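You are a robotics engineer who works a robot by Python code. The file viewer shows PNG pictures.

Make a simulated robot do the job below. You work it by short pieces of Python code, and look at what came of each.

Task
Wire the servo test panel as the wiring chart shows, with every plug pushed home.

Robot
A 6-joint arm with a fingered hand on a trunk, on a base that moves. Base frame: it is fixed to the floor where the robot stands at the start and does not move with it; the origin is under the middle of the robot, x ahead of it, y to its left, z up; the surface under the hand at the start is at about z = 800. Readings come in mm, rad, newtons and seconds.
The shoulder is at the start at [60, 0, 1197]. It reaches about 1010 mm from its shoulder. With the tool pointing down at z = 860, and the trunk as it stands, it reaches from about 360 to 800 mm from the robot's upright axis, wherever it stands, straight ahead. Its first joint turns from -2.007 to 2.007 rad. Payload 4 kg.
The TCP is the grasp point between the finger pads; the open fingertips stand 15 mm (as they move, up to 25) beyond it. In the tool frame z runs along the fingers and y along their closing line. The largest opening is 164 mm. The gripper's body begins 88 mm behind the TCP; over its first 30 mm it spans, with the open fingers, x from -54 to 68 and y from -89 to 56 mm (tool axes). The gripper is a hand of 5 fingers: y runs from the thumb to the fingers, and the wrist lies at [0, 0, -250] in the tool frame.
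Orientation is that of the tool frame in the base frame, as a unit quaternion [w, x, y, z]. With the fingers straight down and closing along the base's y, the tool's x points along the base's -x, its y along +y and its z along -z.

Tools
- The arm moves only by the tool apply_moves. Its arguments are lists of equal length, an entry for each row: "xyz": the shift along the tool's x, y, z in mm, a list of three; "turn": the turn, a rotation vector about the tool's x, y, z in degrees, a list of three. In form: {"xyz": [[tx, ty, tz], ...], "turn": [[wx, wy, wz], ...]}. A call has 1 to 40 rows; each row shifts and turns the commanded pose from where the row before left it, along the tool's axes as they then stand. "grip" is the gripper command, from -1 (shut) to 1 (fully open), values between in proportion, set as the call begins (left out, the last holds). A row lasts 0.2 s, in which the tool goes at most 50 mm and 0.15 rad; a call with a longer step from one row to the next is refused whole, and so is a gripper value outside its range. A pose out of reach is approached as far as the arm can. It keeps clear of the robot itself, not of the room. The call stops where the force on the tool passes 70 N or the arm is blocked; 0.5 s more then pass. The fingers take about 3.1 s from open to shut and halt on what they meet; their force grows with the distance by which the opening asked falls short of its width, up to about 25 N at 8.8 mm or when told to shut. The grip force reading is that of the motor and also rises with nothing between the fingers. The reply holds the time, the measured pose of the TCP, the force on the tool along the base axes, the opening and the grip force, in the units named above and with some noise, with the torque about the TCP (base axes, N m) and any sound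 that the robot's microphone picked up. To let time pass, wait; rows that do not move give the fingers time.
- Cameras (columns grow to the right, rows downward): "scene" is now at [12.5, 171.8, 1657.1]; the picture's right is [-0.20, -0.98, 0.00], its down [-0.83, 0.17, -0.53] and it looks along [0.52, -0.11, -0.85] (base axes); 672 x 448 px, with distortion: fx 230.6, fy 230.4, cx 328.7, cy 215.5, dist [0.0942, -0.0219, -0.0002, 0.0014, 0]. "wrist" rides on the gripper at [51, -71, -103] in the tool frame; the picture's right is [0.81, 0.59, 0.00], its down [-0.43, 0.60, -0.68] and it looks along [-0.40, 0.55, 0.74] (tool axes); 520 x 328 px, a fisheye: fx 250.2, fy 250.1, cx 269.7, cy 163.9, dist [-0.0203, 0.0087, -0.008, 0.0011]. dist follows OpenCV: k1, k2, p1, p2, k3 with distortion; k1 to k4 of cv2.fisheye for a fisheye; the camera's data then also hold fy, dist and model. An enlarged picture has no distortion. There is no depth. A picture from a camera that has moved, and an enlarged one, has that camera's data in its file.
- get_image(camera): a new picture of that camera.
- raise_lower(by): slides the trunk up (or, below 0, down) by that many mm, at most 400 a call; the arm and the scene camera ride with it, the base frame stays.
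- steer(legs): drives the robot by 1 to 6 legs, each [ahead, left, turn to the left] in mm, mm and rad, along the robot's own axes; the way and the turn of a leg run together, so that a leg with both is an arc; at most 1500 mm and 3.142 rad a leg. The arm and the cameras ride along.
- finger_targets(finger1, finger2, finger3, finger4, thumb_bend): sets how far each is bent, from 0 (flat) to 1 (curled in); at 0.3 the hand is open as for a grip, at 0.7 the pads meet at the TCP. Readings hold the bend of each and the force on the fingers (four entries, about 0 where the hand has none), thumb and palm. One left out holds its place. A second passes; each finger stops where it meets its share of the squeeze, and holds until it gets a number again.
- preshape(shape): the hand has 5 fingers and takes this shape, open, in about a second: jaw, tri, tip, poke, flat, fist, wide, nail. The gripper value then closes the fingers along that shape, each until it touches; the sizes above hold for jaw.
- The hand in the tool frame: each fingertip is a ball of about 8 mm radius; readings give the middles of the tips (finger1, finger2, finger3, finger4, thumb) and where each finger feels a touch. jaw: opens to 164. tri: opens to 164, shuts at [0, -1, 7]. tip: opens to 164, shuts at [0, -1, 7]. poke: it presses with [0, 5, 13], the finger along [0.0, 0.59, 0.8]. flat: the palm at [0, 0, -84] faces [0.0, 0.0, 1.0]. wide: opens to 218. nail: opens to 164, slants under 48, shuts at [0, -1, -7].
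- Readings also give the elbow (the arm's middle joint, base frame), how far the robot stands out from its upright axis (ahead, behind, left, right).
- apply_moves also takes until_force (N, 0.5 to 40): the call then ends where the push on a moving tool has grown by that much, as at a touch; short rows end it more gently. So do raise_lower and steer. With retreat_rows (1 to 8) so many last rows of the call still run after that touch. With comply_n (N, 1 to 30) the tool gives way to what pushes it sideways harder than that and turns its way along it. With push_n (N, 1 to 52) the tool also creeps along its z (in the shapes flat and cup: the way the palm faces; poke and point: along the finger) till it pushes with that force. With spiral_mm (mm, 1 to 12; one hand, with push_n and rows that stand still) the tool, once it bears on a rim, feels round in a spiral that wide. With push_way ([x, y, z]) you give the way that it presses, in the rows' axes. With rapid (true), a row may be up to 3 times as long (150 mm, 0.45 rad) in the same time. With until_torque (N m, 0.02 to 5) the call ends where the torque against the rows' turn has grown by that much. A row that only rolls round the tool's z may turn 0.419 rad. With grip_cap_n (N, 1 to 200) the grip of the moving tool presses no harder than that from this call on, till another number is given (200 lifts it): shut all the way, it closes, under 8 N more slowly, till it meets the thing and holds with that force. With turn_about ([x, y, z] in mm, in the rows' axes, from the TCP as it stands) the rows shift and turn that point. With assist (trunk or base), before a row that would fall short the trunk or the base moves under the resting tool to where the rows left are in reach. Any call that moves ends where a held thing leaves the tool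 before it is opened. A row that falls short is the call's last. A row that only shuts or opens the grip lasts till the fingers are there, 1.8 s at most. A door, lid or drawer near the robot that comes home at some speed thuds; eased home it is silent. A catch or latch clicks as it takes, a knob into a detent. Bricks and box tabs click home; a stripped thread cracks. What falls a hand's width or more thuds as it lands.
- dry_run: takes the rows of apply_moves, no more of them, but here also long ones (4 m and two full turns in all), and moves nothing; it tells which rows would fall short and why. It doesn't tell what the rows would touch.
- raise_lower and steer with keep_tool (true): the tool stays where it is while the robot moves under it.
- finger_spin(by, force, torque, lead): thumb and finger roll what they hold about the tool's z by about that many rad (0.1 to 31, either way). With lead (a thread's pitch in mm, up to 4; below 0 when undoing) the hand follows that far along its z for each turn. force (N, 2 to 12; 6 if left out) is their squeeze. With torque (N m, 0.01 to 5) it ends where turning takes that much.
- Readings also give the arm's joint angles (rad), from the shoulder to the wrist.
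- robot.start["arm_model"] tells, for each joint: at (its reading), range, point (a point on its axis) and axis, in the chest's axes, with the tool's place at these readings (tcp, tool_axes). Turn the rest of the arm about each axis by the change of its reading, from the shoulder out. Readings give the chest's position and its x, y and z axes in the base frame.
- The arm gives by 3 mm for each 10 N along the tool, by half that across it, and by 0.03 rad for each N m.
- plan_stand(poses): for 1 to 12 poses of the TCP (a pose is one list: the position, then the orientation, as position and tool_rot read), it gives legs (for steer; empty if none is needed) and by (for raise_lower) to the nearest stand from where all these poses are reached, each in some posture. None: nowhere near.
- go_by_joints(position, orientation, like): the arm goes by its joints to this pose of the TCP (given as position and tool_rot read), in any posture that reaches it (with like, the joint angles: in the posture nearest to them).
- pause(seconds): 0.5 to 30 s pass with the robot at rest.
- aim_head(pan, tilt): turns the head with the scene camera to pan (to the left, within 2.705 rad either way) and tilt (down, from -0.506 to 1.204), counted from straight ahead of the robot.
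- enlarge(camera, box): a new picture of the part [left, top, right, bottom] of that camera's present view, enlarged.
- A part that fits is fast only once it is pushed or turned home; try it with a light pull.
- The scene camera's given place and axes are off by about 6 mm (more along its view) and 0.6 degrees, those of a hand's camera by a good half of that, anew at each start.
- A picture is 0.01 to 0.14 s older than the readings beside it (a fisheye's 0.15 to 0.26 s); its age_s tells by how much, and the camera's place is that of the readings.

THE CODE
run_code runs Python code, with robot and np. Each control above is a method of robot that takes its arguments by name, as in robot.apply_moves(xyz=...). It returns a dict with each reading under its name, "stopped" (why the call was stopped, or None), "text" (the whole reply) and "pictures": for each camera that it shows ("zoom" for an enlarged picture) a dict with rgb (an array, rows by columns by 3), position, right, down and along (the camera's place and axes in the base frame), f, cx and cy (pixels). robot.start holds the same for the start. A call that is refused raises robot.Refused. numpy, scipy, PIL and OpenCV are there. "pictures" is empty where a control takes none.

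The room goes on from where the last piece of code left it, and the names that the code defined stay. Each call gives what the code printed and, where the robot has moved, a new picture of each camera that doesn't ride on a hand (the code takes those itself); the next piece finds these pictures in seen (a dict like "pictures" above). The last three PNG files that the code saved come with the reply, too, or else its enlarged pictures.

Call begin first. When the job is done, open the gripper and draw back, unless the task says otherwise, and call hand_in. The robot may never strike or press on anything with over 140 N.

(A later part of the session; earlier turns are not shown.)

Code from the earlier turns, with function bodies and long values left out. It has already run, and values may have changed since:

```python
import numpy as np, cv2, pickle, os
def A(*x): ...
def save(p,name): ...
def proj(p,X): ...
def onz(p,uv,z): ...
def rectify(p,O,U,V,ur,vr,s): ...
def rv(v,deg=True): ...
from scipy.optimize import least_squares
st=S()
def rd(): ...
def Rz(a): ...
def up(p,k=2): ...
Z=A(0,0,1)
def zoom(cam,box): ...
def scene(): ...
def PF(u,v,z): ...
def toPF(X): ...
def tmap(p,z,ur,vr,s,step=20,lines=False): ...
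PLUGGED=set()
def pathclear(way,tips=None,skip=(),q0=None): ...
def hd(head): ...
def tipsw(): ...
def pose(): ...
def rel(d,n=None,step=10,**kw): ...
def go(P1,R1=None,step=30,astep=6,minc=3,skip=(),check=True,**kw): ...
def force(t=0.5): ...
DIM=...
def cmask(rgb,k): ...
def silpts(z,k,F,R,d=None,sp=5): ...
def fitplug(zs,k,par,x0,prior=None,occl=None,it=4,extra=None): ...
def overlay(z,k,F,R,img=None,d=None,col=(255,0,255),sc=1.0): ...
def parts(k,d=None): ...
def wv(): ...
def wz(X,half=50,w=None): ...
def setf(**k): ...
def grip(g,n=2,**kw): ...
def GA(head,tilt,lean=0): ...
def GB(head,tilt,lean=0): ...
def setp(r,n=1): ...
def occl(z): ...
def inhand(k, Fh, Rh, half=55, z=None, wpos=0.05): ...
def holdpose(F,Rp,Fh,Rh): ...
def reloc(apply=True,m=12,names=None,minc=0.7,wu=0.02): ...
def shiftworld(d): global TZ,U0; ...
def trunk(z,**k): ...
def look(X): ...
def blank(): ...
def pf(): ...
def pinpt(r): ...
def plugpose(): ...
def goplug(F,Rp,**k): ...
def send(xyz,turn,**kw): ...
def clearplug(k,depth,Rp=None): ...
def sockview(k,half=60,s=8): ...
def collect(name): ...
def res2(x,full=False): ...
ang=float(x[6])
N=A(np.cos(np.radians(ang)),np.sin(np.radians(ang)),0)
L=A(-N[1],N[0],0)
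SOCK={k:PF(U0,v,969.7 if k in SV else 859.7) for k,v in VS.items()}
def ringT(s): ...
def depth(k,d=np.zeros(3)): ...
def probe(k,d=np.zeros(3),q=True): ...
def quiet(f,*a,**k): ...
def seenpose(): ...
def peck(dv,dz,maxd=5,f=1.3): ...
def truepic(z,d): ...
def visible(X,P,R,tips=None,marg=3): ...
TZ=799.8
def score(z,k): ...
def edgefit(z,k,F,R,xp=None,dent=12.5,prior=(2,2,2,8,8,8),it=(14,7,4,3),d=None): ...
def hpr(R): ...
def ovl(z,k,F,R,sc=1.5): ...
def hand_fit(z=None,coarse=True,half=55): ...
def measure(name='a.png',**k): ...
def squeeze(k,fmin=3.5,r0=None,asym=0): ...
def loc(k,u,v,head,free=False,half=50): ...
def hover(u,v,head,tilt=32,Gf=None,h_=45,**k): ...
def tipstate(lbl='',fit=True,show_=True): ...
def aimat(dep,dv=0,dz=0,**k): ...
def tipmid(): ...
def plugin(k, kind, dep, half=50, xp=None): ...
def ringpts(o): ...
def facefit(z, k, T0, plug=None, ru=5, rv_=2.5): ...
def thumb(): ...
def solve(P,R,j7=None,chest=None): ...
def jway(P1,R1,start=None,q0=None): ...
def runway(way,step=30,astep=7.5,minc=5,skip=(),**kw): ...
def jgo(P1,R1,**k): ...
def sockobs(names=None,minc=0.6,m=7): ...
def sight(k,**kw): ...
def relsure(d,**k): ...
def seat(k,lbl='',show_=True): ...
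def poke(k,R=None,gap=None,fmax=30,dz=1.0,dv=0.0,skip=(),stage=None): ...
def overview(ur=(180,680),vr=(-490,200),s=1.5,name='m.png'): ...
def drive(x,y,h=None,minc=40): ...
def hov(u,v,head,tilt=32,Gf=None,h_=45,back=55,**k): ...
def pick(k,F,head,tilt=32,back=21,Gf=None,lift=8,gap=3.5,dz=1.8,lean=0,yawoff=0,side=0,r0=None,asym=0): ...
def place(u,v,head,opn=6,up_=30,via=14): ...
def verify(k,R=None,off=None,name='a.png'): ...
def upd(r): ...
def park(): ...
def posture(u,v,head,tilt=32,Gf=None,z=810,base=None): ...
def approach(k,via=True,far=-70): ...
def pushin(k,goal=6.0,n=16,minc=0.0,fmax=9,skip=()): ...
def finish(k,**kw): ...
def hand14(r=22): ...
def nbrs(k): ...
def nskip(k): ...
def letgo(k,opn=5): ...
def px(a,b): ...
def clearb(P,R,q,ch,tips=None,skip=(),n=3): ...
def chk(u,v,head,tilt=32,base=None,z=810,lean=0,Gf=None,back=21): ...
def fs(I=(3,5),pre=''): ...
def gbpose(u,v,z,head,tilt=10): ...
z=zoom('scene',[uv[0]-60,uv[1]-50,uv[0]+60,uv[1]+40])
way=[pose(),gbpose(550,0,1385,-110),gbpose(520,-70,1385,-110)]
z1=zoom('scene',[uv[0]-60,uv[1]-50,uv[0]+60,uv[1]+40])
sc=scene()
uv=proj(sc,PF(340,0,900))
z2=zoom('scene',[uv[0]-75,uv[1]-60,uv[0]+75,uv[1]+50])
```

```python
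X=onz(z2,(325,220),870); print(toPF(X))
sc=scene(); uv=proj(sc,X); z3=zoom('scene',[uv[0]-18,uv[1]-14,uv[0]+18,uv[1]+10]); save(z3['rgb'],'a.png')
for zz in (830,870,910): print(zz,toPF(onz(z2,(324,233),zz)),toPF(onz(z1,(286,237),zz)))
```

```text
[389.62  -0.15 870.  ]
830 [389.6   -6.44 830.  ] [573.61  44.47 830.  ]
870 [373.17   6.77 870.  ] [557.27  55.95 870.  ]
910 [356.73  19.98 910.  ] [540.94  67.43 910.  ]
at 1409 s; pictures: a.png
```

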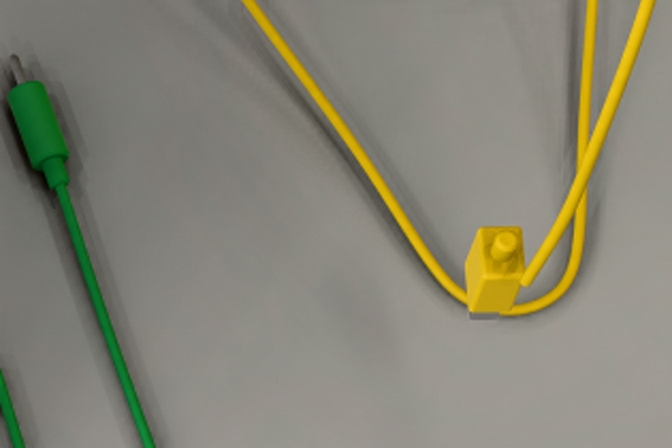

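```python
way=[pose(),gbpose(320,-95,1290,-110),gbpose(300,-135,1220,-105)]
runway(way,step=10)
way=[pose(),gbpose(280,-190,1120,-100),gbpose(265,-260,980,-70),gbpose(340,-250,890,-15),gbpose(410,-195,845,5)]
print(pathclear(way)); runway(way,step=15); measure('a.png')
overview()
```

```text
{'q': array([ 0.68,  1.43,  0.  ,  1.36,  0.51,  0.27, -1.34]), 'margin': 0.38, 'err': 0.0, 'dq': 0.23, 'clear': (34.4, 'table', 'f1l2')}
plug [ 426.17 -193.28  841.  ] hpr [10.19 -8.28 -1.77] from pinch [14.94 -0.44 -4.49] n 132 0.027 F (6.0, 6.0)
at 1424 s; pictures: scene, a.png, m.png
```

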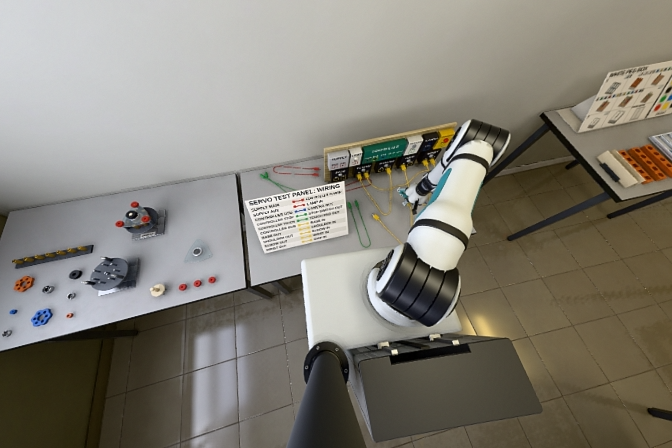

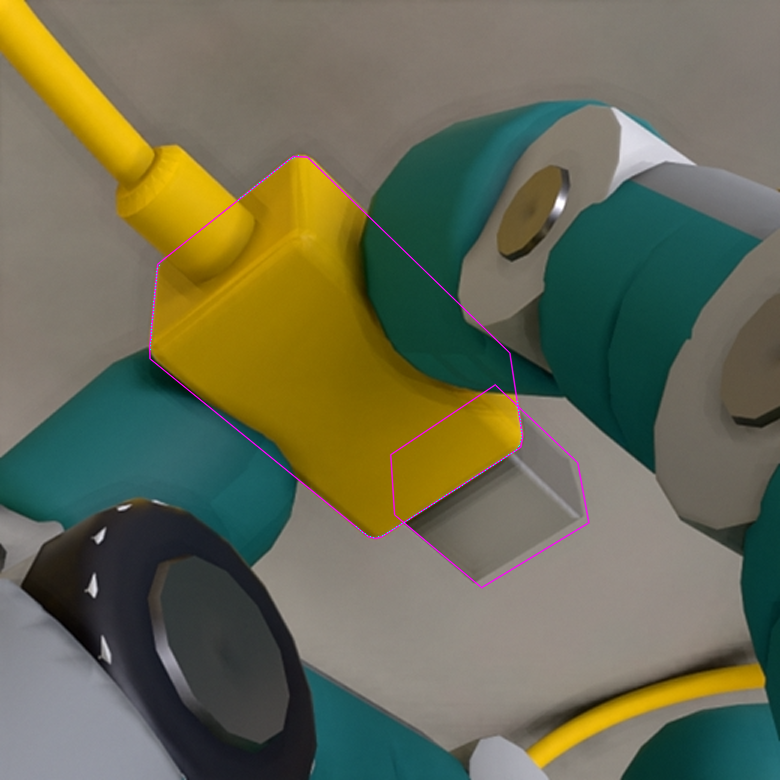

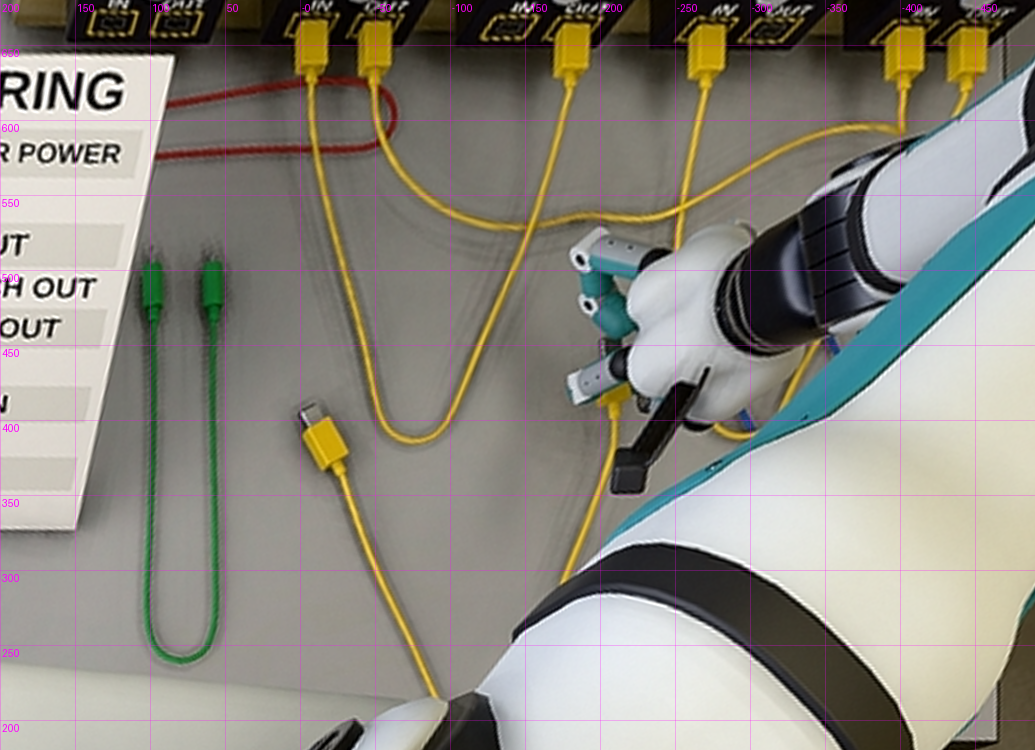

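```python
place(465,-188,3,opn=6,up_=45); rd(); F,head,im=loc('Y',465,-188,3); save(im,'a.png')
rel(Z*250,step=25)
for b in [(100,100,1400),(120,50,1400),(130,-20,1380),(130,-60,1350)]:
  for t in (0,10):
    print(b,t,chk(744,-76,87,base=b,tilt=t,Gf=GB,back=17),'\n     ',chk(744,-76,87,base=b,tilt=t,Gf=GA,back=17))
```

```text
loc [ 459.94 -194.72  808.47] [ 4.03 -6.47 -0.28] 299 0.021
(100, 100, 1400) 0 (0.86, array([ 0.21,  1.49,  0.  ,  1.1 , -0.  ,  0.55, -1.81]), [(-5.0, 'board', 'cam'), (1.5, 'table', 'f1l2'), (12.0, 'lower', 'cam')]) 
      (0.85, array([ 0.22,  1.49,  0.  ,  1.09, -0.  ,  0.56,  1.32]), [(1.5, 'table', 'f1l2'), (10.8, 'board', 'f4l0'), (21.0, 'wall', 'cam')])
(100, 100, 1400) 10 (0.75, array([ 0.28,  1.53,  0.  ,  1.02,  0.27,  0.67, -2.1 ]), [(-6.0, 'board', 'cam'), (1.2, 'table', 'f1l2'), (11.0, 'lower', 'cam')]) 
      (0.74, array([0.29, 1.54, 0.  , 1.  , 0.27, 0.68, 1.03]), [(1.8, 'table', 'f1l2'), (8.8, 'board', 'forearm'), (22.1, 'wall', 'cam')])
(120, 50, 1400) 0 (0.94, array([ 0.13,  1.43,  0.  ,  1.23, -0.  ,  0.47, -1.73]), [(-5.0, 'board', 'cam'), (1.5, 'table', 'f1l2'), (12.0, 'lower', 'cam')]) 
      (0.94, array([ 0.14,  1.44,  0.  ,  1.23, -0.  ,  0.48,  1.4 ]), [(1.5, 'table', 'f1l2'), (10.8, 'board', 'f4l0'), (21.0, 'wall', 'cam')])
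(120, 50, 1400) 10 (0.85, array([ 0.2 ,  1.46,  0.  ,  1.18,  0.32,  0.56, -2.08]), [(-6.0, 'board', 'cam'), (1.2, 'table', 'f1l2'), (11.0, 'lower', 'cam')]) 
      (0.84, array([0.22, 1.47, 0.  , 1.17, 0.32, 0.57, 1.05]), [(1.8, 'table', 'f1l2'), (10.5, 'board', 'f4l0'), (22.1, 'wall', 'cam')])
(130, -20, 1380) 0 (0.98, array([ 0.  ,  1.36,  0.  ,  1.34, -0.  ,  0.44, -1.61]), [(-5.0, 'board', 'cam'), (1.5, 'table', 'f1l2'), (12.0, 'lower', 'cam')]) 
      (0.97, array([ 0.02,  1.36,  0.  ,  1.34, -0.  ,  0.44,  1.52]), [(1.5, 'table', 'f1l2'), (10.8, 'board', 'f4l0'), (21.0, 'wall', 'cam')])
(130, -20, 1380) 10 (0.92, array([ 0.08,  1.37,  0.  ,  1.32,  0.37,  0.5 , -2.02]), [(-6.0, 'board', 'cam'), (1.2, 'table', 'f1l2'), (11.0, 'lower', 'cam')]) 
      (0.91, array([0.1 , 1.38, 0.  , 1.31, 0.37, 0.5 , 1.11]), [(1.8, 'table', 'f1l2'), (10.5, 'board', 'f4l0'), (22.1, 'wall', 'cam')])
(130, -60, 1350) 0 (0.96, array([-0.07,  1.28,  0.  ,  1.4 , -0.  ,  0.45, -1.53]), [(-5.0, 'board', 'cam'), (1.5, 'table', 'f1l2'), (12.0, 'lower', 'cam')]) 
      (0.96, array([-0.05,  1.28,  0.  ,  1.41, -0.  ,  0.45,  1.59]), [(1.5, 'table', 'f1l2'), (10.8, 'board', 'f4l0'), (21.0, 'wall', 'cam')])
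(130, -60, 1350) 10 (0.92, array([ 0.01,  1.29,  0.  ,  1.4 ,  0.38,  0.49, -1.95]), [(-6.0, 'board', 'cam'), (1.2, 'table', 'f1l2'), (11.0, 'lower', 'cam')]) 
      (0.92, array([0.03, 1.3 , 0.  , 1.39, 0.37, 0.49, 1.18]), [(1.8, 'table', 'f1l2'), (10.5, 'board', 'f4l0'), (22.1, 'wall', 'cam')])
at 1432 s; pictures: scene, a.png
```

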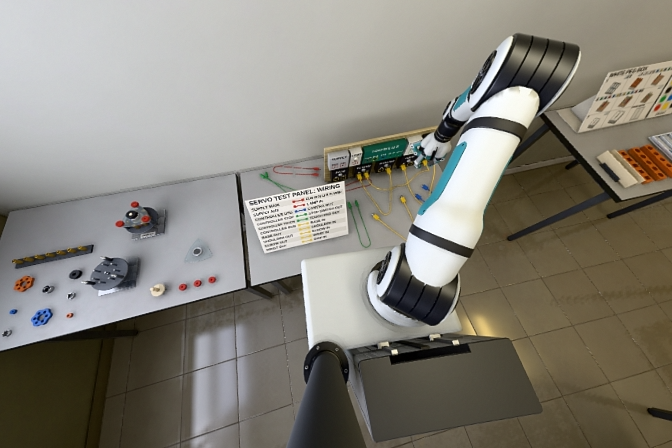

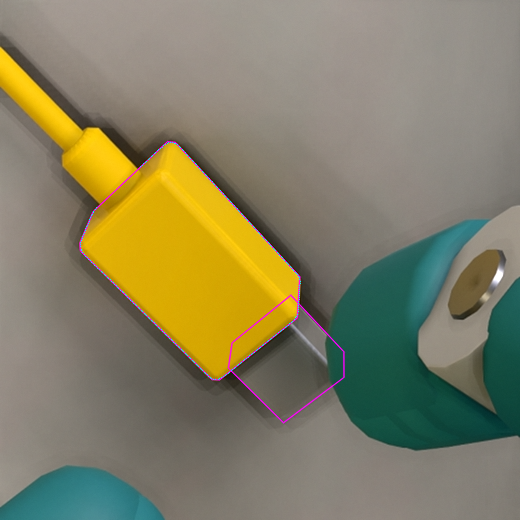

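```python
for b in [(-120,140,1070),(-120,140,1200)]:
    print(b,chk(460,-195,4,base=b),'\n   ',chk(625,-120,0,base=b,z=864),'\n   ',chk(625-28,-120,0,48,base=b,z=860,Gf=GB,back=0))
drive(-135,140); rel(Z*60); 
jgo(PF(430,-250,1150),GA(4,32)); trunk(1150); hov(460,-195,4,tilt=36); F,head,im=loc('Y',460,-195,4,free=True); save(im,'a.png'); save(up(wv(),2),'b.png')
```

```text
(-120, 140, 1070) (0.63, array([0.71, 0.61, 0.  , 1.93, 1.12, 0.46, 1.28]), [(0.0, 'table', 'f2l1'), (149.3, 'plugSO', 'f5l0'), (149.7, 'plugGI', 'f1l1')]) 
    (0.9, array([0.39, 0.67, 0.  , 1.64, 0.66, 0.41, 2.1 ]), [(-2.8, 'plugSO', 'f1l2'), (6.6, 'upper', 'cam'), (7.3, 'knob', 'f5l0')]) 
    (0.75, array([ 0.44,  0.65,  0.  ,  1.82,  1.79,  0.39, -2.18]), [(-1.5, 'plugSO', 'f4l2'), (2.9, 'knob', 'f3l1'), (9.9, 'lower', 'f2l1')])
(-120, 140, 1200) (0.73, array([0.71, 0.91, 0.  , 1.83, 1.56, 0.41, 0.8 ]), [(0.0, 'table', 'f2l1'), (149.3, 'plugSO', 'f5l0'), (149.7, 'plugGI', 'f1l1')]) 
    (0.98, array([0.4 , 0.92, 0.  , 1.58, 1.1 , 0.28, 1.64]), [(-2.8, 'plugSO', 'f1l2'), (6.6, 'upper', 'cam'), (7.3, 'knob', 'f5l0')]) 
    (0.39, array([ 0.44,  0.94,  0.  ,  1.73,  2.18,  0.48, -2.61]), [(-1.5, 'plugSO', 'f4l2'), (2.9, 'knob', 'f3l1'), (9.9, 'lower', 'f2l1')])
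drive None [-130.9, 141.7, 0.019]
trunk None [-129.6, 139.4, 1151.7]
loc [ 460.06 -193.81  808.52] [ 3.95 -6.62 -0.32] 285 0.016
at 1447 s; pictures: scene, a.png, b.png
```

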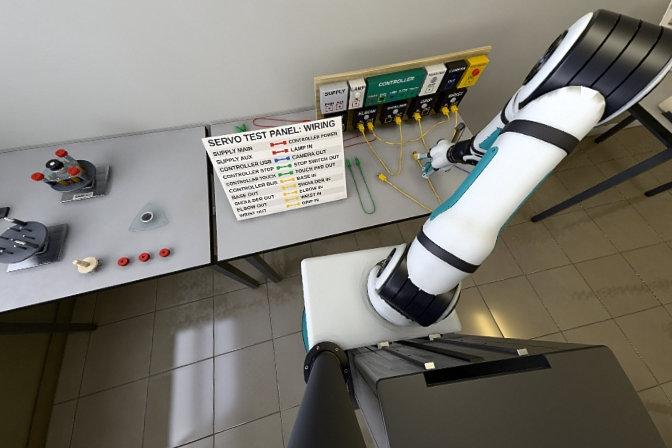

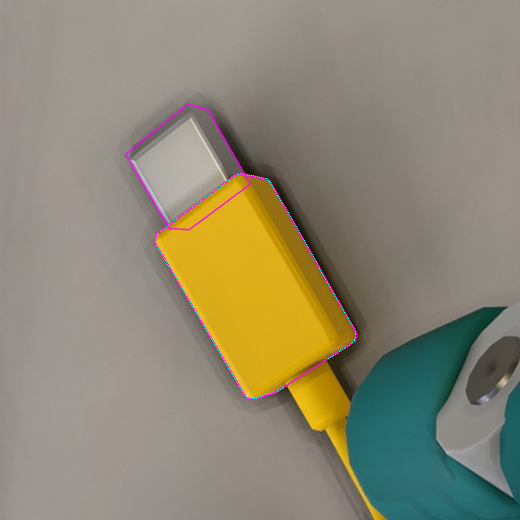

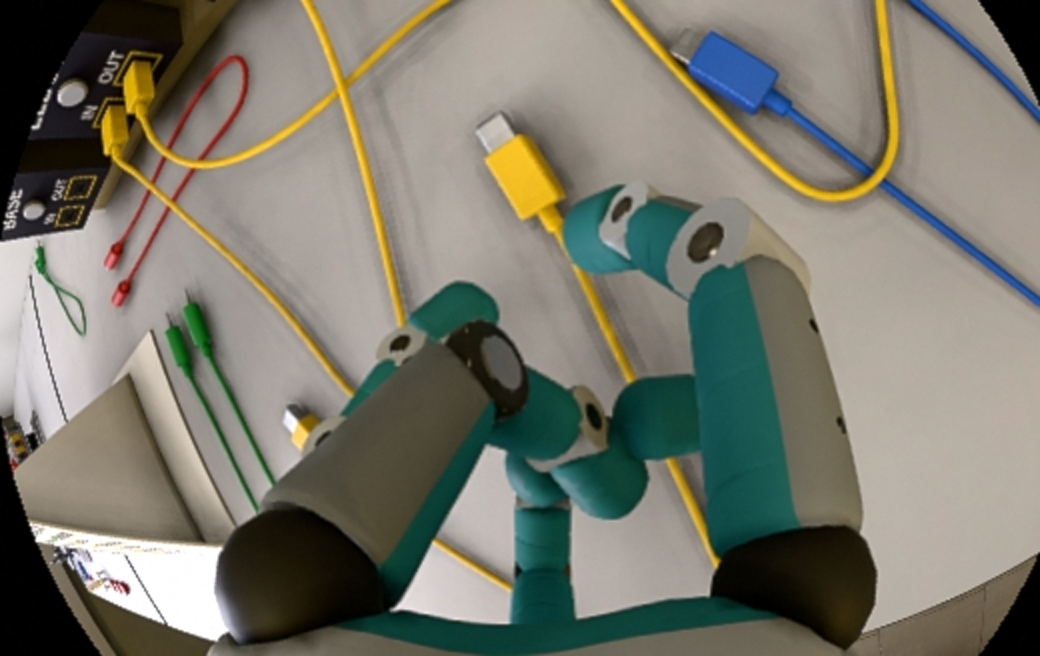

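```python
def flatten(F,head,tilt=25,back=6,f=2.5,H=12.9):
    R=GA(head,tilt); setp(8.5); G=A(F)-hd(head)*back; G[2]=TZ+H+8; P=G-R@pinpt(8.5)
    go(P+Z*25,R); go(P+Z*8,R,check=False,step=5); quiet(rel,-Z*14,step=0.8,until_force=f); print('flatten',[round(toPF(t)[2],1) for t in tipsw()][0::3],force())
    relsure(Z*25,step=8); setp(20)
trunk(1100)
flatten(F,head); hov(460,-194,4,tilt=35); F,head,im=loc('Y',460,-194,4,free=True); save(im,'a.png')
```

```text
trunk None [-130.9, 141.1, 1098.6]
STOPPED: stopped in row 3: the held thing left the tool; the commanded pose is now the measured one
flatten [np.float64(820.5), np.float64(819.5)] [ 0.01 -0.03  1.36]
loc [ 462.26 -193.63  807.78] [ 9.46 -4.33 -0.5 ] 286 0.018
at 1461 s; pictures: scene, a.png
```

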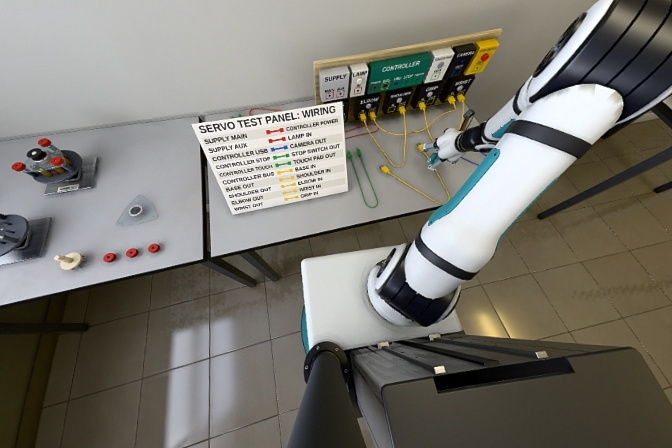

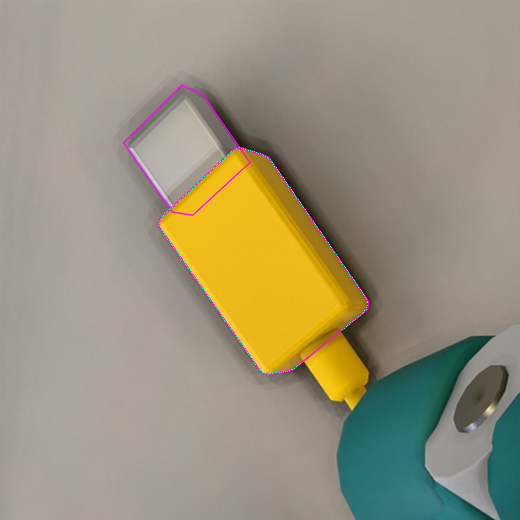

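```python
k='SI'; ok=pick('Y',F,head,r0=12.3,back=22,tilt=35.5,dz=1.4); print(ok); print(clearplug(k,7)); print(clearplug(k,0))
```

```text
touch z [810.4 810.4] (0.4, 0.1) squeeze r=12.3  f1[14.87  0.52  9.4 ] F=8.8 t=[9.8, -2.8, 10.8] f4[14.8  -0.39  9.3 ] F=9.1 t=[-9.5, -2.9, 10.6] ft [-0.9, 0.6, 6.0]
plug [ 460.16 -192.94  812.15] hpr [13.34 -1.8   0.31] from pinch [20.42  0.58 -4.09] n 145 0.017 F (6.4, 6.4)
 f1[14.87  0.52  9.4 ] F=6.4 t=[9.3, -3.2, 8.6] f4[13.89 -1.57  8.3 ] F=6.4 t=[-9.0, -2.7, 9.4] ft [-0.4, 0.7, -0.5]
True
(0.92, 0.0, [(0.1, 'plugSO', 'f1l2'), (12.6, 'knob', 'f5l0'), (16.5, 'lower', 'f4l1'), (18.2, 'upper', 'cam')])
(0.89, 0.0, [(2.0, 'plugSO', 'f1l2'), (18.9, 'knob', 'f5l0'), (23.5, 'lower', 'f4l1'), (25.2, 'upper', 'cam')])
at 1471 s; pictures: scene, a.png
```

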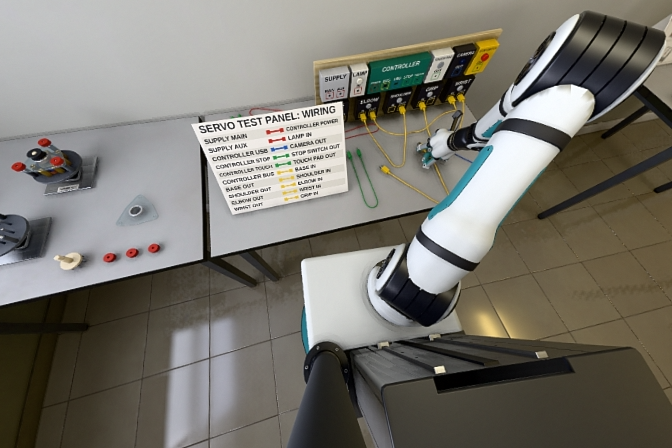

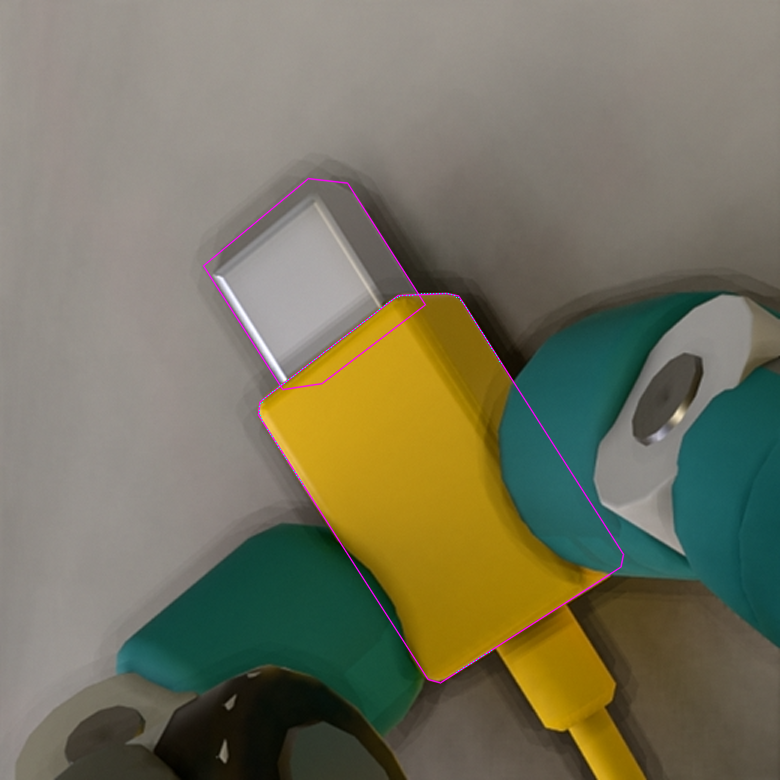

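```python
approach(k); res_=pushin(k,skip=nskip(k))
if res_=='in':
    print(finish(k)); park(); overview(); print(PLUGGED)
```

```text
sight [0.88 0.56 0.55] rms 0.00 SI
at -3 gap 15.3 tip [-3.03  2.   -1.34] hpr [-0.11  0.12 -0.34] pinch [21.02  0.45 -3.98] F [-0.38 -0.15 -0.28] (6.5, 6.5) face q35 -0.1 -1.1
gap 6.2 tip[0.77 0.07] hpr[-0.2 -0.9  0.6] x19.8 z-4.5 F[-5.2 -0.1  0.7] 
gap 5.6 tip[ 0.92 -0.34] hpr[-0.6  0.3  0.5] x19.7 z-4.1 F[-5.7 -0.6  0.9] 
in 11
open (0.0, 0.0) in socket: front [-5.38  0.44 -0.53] hpr [0.51 1.29 0.24] 330 0.026
sight [-0.11  0.17 -0.58] rms 0.04 STOP TP
!! heard snap 1518.9
poke -52:4 -50:4 -51:5 -48:7 -47:10 -47:11 -42:8 end [-42.1   -1.22   1.24] [-10.06  -0.01   0.51] SNAP
sight [0.87 0.19 0.77] rms 0.00 BO
in socket: front [ 0.63  1.5  -2.26] hpr [ 0.02 -2.05 -0.01] 303 0.025
-0.6310010645255435
{'WO', 'EO', 'EI', 'SO', 'GI', 'WI', 'SI'}
at 1543 s; pictures: scene, a.png, m.png
```

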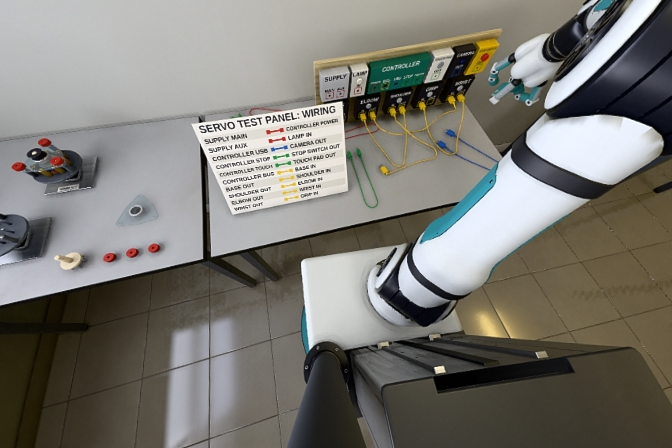

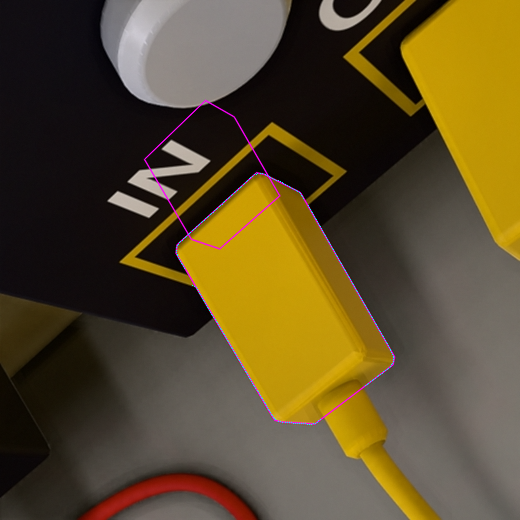

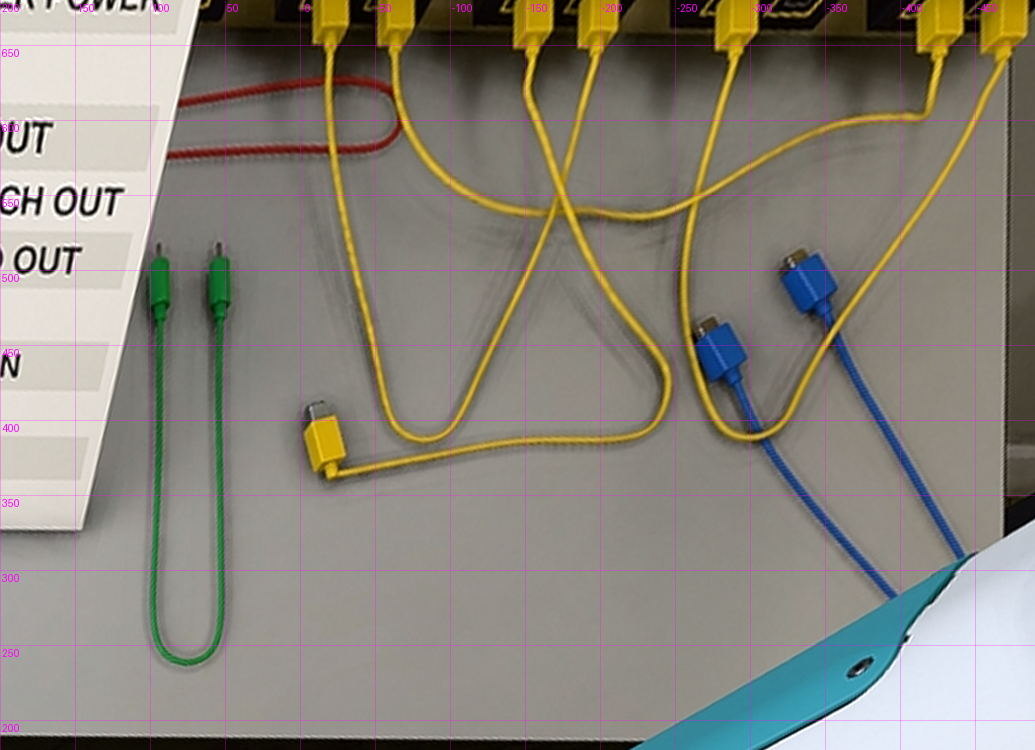

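```python
X=PF(505,-332,805); ZS=[]
hov(505,-332,33,tilt=32,h_=45,back=45); ZS.append(wz(X-hd(33)*8,50))
R=GA(33,32); go(pose()[0]+np.cross(Z,hd(33))*50-hd(33)*20,R); rd(); ZS.append(wz(X-hd(33)*8,50))
go(pose()[0]-np.cross(Z,hd(33))*50+hd(33)*10+Z*10,GA(0,32)); rd(); ZS.append(wz(X-hd(33)*8,50))
save(np.hstack([cv2.resize(z['rgb'],(430,430)) for z in ZS]),'a.png'); save(np.hstack([cv2.resize(cmask(z['rgb'],'B').astype(np.uint8)*255,(430,430)) for z in ZS]),'b.png'); save(ZS[0]['rgb'],'c.png')
```

```text
at 1551 s; pictures: scene, a.png, b.png, c.png
```

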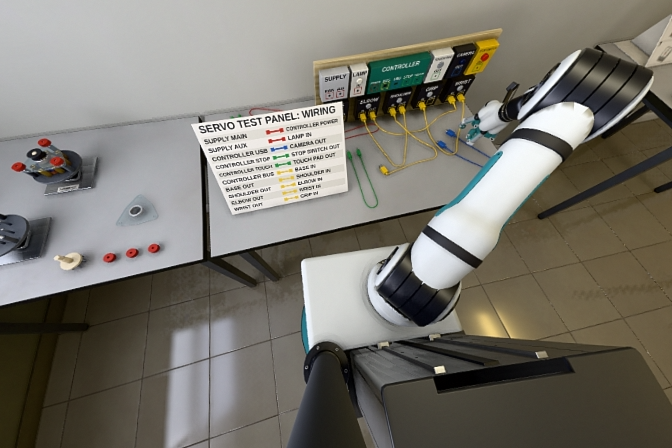

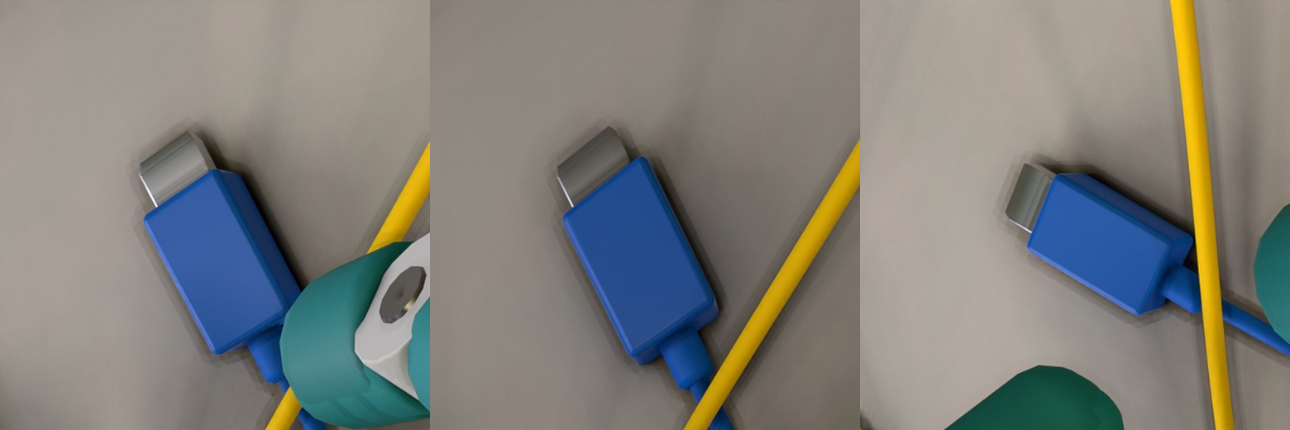

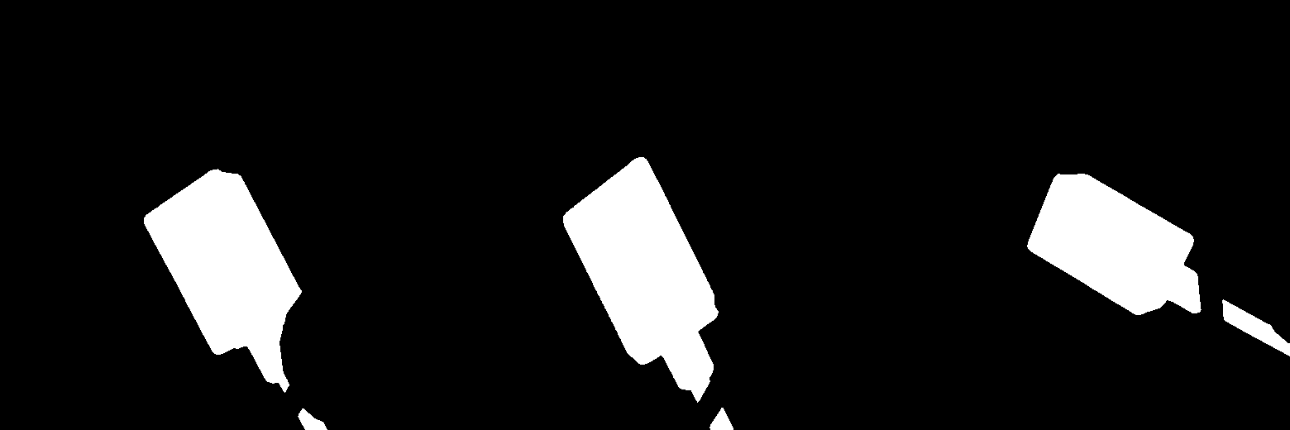

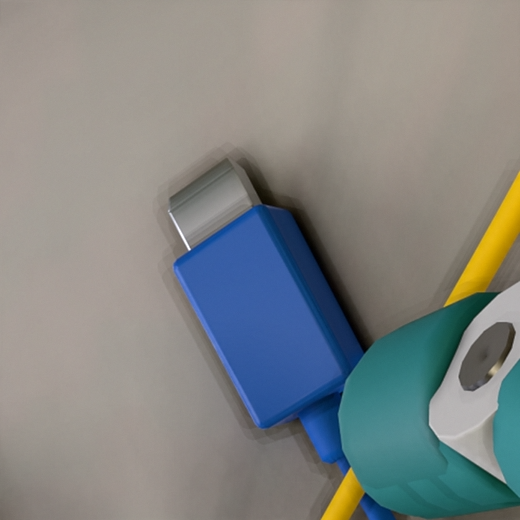

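```python
def calib(k,ZS,u,v,head,keys=('L','W','H')):
    d0=dict(DIM[k]); n=len(ZS)
    def dd(x):
        d=dict(d0); d.update(zip(keys,x[:len(keys)])); 
        if d['round']: d['H']=d['W']
        return d
    nk=len(keys)
    def par(x): d=dd(x); return PF(x[nk],x[nk+1],TZ+d['H']/2),Rz(ang+x[nk+2]),d
    x,q,m=fitplug(ZS,k,par,[d0[c] for c in keys]+[u,v,head],None,occl,it=6); print('coarse',x,q,m)
    F0,R0,d=par(x); x=np.r_[x[:nk],np.zeros(6*n)]
    for it in range(3):
        d=dd(x); data=[]
        for i,z in enumerate(ZS):
            y=x[nk+6*i:nk+6*i+6]; F1,R1,inf=edgefit(z,k,F0+R0@y[:3],R0@rv(y[3:]),d=d,prior=(1,1,.5,1,1,3),it=(7,4,3)); tg=z['pts']
            sp=silpts(z,k,F1,R1,d,sp=1); I=sp[:,0].astype(int); J=sp[:,1].astype(int); t=sp[:,2:3]; b=parts(k,d)[0]
            uv=proj(z,F1+(b[I]*(1-t)+b[J]*t)@R1.T); j=np.linalg.norm(tg[:,None]-uv[None],axis=2).argmin(1); I,J,t=I[j],J[j],t[j]
            e=proj(z,F1+b[J]@R1.T)-proj(z,F1+b[I]@R1.T); nn=np.stack([e[:,1],-e[:,0]],1); nn/=np.linalg.norm(nn,axis=1)[:,None]+1e-9
            data.append((I,J,t,tg,nn,np.linalg.norm(F1-z['position'])/z['f']))
        def f(x):
            d=dd(x); b=parts(k,d)[0]; o=[]
            for i,(z,(I,J,t,tg,nn,mm)) in enumerate(zip(ZS,data)):
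                y=x[nk+6*i:nk+6*i+6]; F1=F0+R0@y[:3]; R1=R0@rv(y[3:])
                o.append(np.sum((proj(z,F1+(b[I]*(1-t)+b[J]*t)@R1.T)-tg)*nn,1)*mm/0.1); o.append(A(y[0]/1,y[1]/1,(F1[2]-TZ-d['H']/2)/0.3,y[3]/0.3,y[4]/0.3,y[5]/1))
            return np.concatenate(o)
        s=least_squares(f,x,loss='cauchy'); x=s.x
    print('fine',x[:nk],np.median(abs(f(x)))*0.1); print(x[nk:].reshape(-1,6))
    return dd(x),[(F0+R0@y[:3],R0@rv(y[3:])) for y in x[nk:].reshape(-1,6)]
DIM['B']['H']=12
d,ps=calib('B',ZS,503,-330,33)
save(np.hstack([cv2.resize(overlay(z,'B',F_,R_,d=d,sc=1.5),(640,640),interpolation=cv2.INTER_AREA) for z,(F_,R_) in list(zip(ZS,ps))[1:]]),'a.png'); print(toPF(ps[0][0]),hpr(ps[0][1]))
```

```text
coarse [  26.78   16.69   15.58  503.64 -332.98   31.44] 0.6645367412140575 313
fine [27.67 16.85 12.56] 0.013748144797076995
[[ 0.42  0.8  -0.35 -0.09  0.16 -0.04]
 [ 1.17  0.03 -0.27 -0.19 -0.09 -0.07]
 [ 0.95 -0.02 -1.55  0.29  0.07 -0.29]]
[ 503.58 -332.08  807.24] [31.4   0.16 -0.09]
at 1551 s; pictures: a.png
```

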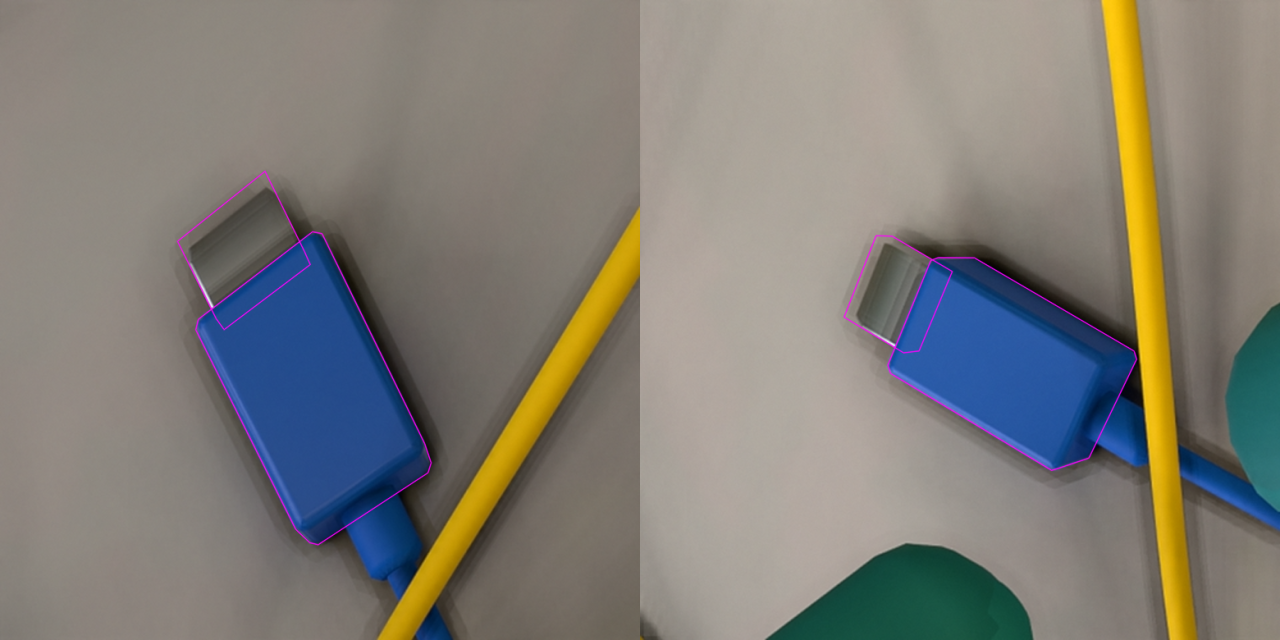

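```python
DIM['B']=dict(L=27.95,W=16.85,H=12.9,Lm=8.5,Wm=12,Hm=4.5,round=False)
R=GA(20,32); P=PF(470,-310,930)-R@pinpt(15)-hd(20)*50+np.cross(Z,hd(20))*25; go(P,R); rd(); w=wv(); print(toPF(w['position']))
z=wz(PF(470,-320,805),110); save(tmap(z,808,(380,580),(-420,-220),5,10,False),'a.png')
P=SOCK['CAM']-N*80+Z*0-GA(0,40)@pinpt(15); go(P,GA(0,40)); rd(); st.sk=None; sight('CAM'); z=wz(st.T,45); save(z['rgb'],'b.png'); save(cv2.resize(rectify(z,st.T,-L,-Z,(-20,20),(-16,16),12),None,fx=1.5,fy=1.5),'c.png')
```

```text
[ 432.47 -351.74 1057.51]
sight [ 0.19  0.01 -0.86] rms 0.05 USB STOP TOUCH TP CAM GO
at 1555 s; pictures: scene, a.png, b.png, c.png
```

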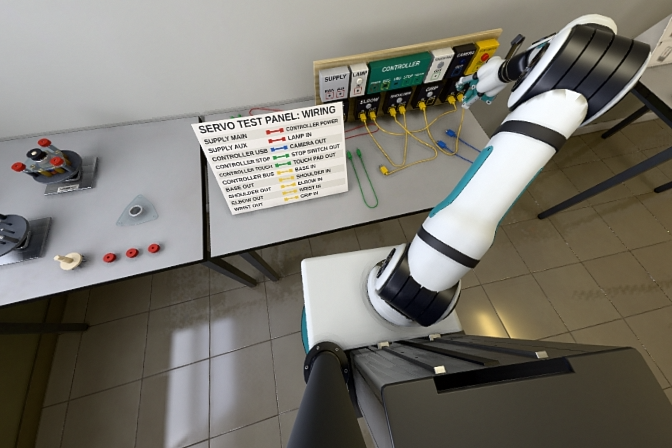

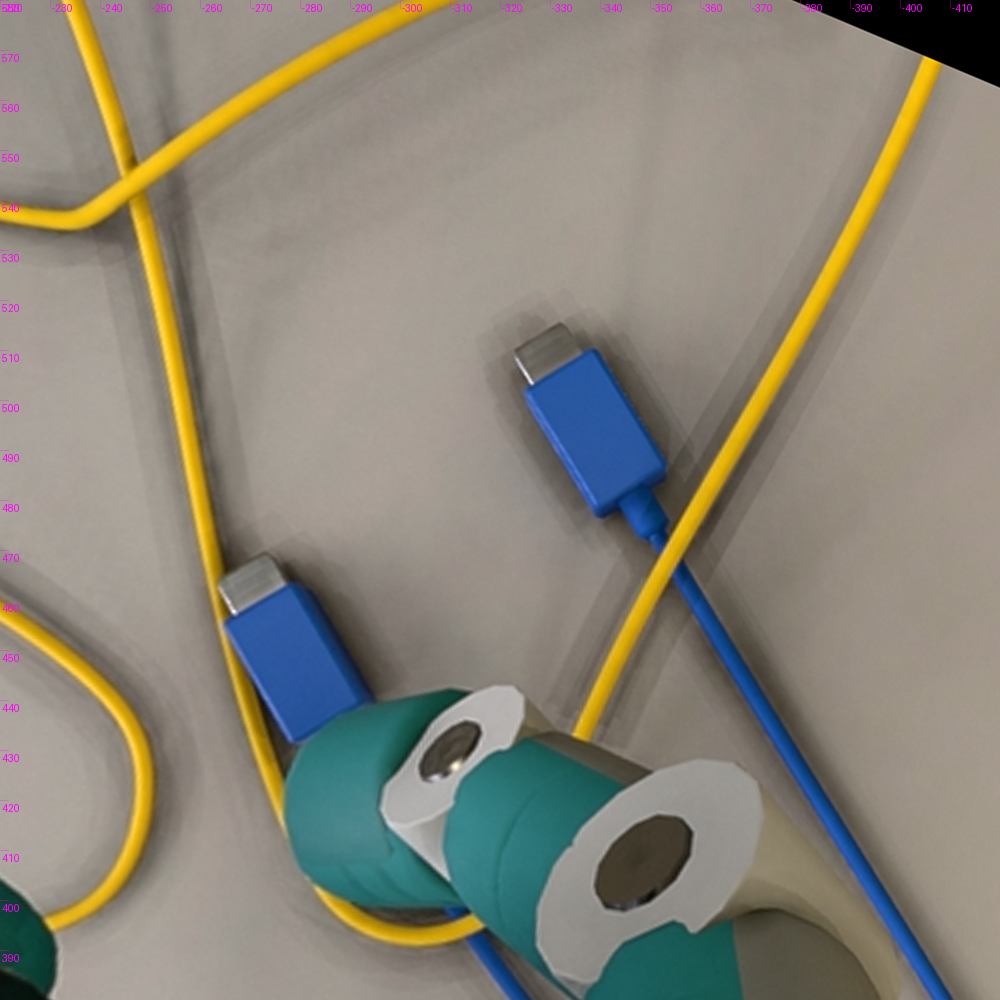

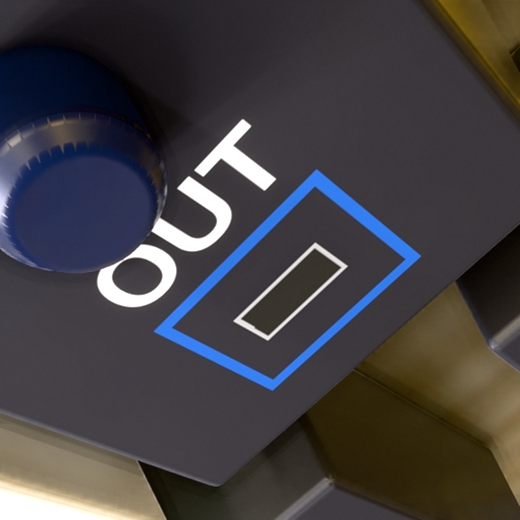

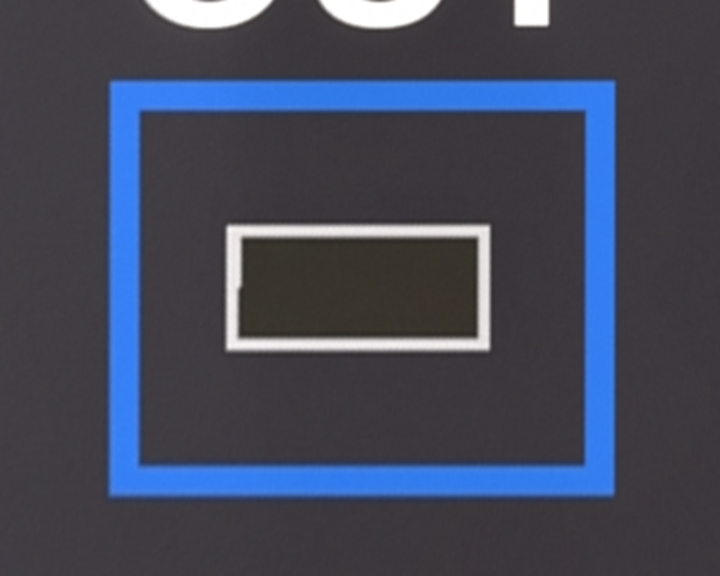

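```python
hov(504,-332,31); F,head,im=loc('B',504,-332,31)
ok=pick('B',F,head,tilt=25,back=11,r0=12.8,dz=1.4); print(ok)
if ok:
    place(522,-312,15); hov(522,-312,15); F,head,im=loc('B',522,-312,15,free=True); save(im,'b.png'); save(up(wv(),2),'c.png')
```

```text
loc [ 503.9 -332.2  804.6] [31.42  0.02 -0.42] 286 0.022
touch z [809.5 808.7] (0.0, 0.9) squeeze r=12.8  f1[14.33  1.19  6.9 ] F=5.0 t=[7.8, -3.6, 6.9] f4[14.74 -0.58  7.3 ] F=5.0 t=[-9.2, -4.2, 6.4] ft [0.2, 0.0, 1.1]
plug [ 503.02 -332.81  812.83] hpr [32.49  0.94 -0.58] from pinch [11.89  0.43 -4.7 ] n 77 0.023 F (5.0, 4.9)
 f1[15.91  0.86  7.  ] F=5.0 t=[9.2, -3.5, 6.9] f4[14.62 -0.96  6.1 ] F=4.9 t=[-8.3, -4.0, 8.1] ft [0.3, 0.2, 0.1]
True
loc [ 522.22 -309.31  804.46] [23.34 -0.02 -0.4 ] 283 0.017
at 1573 s; pictures: scene, a.png, b.png, c.png
```

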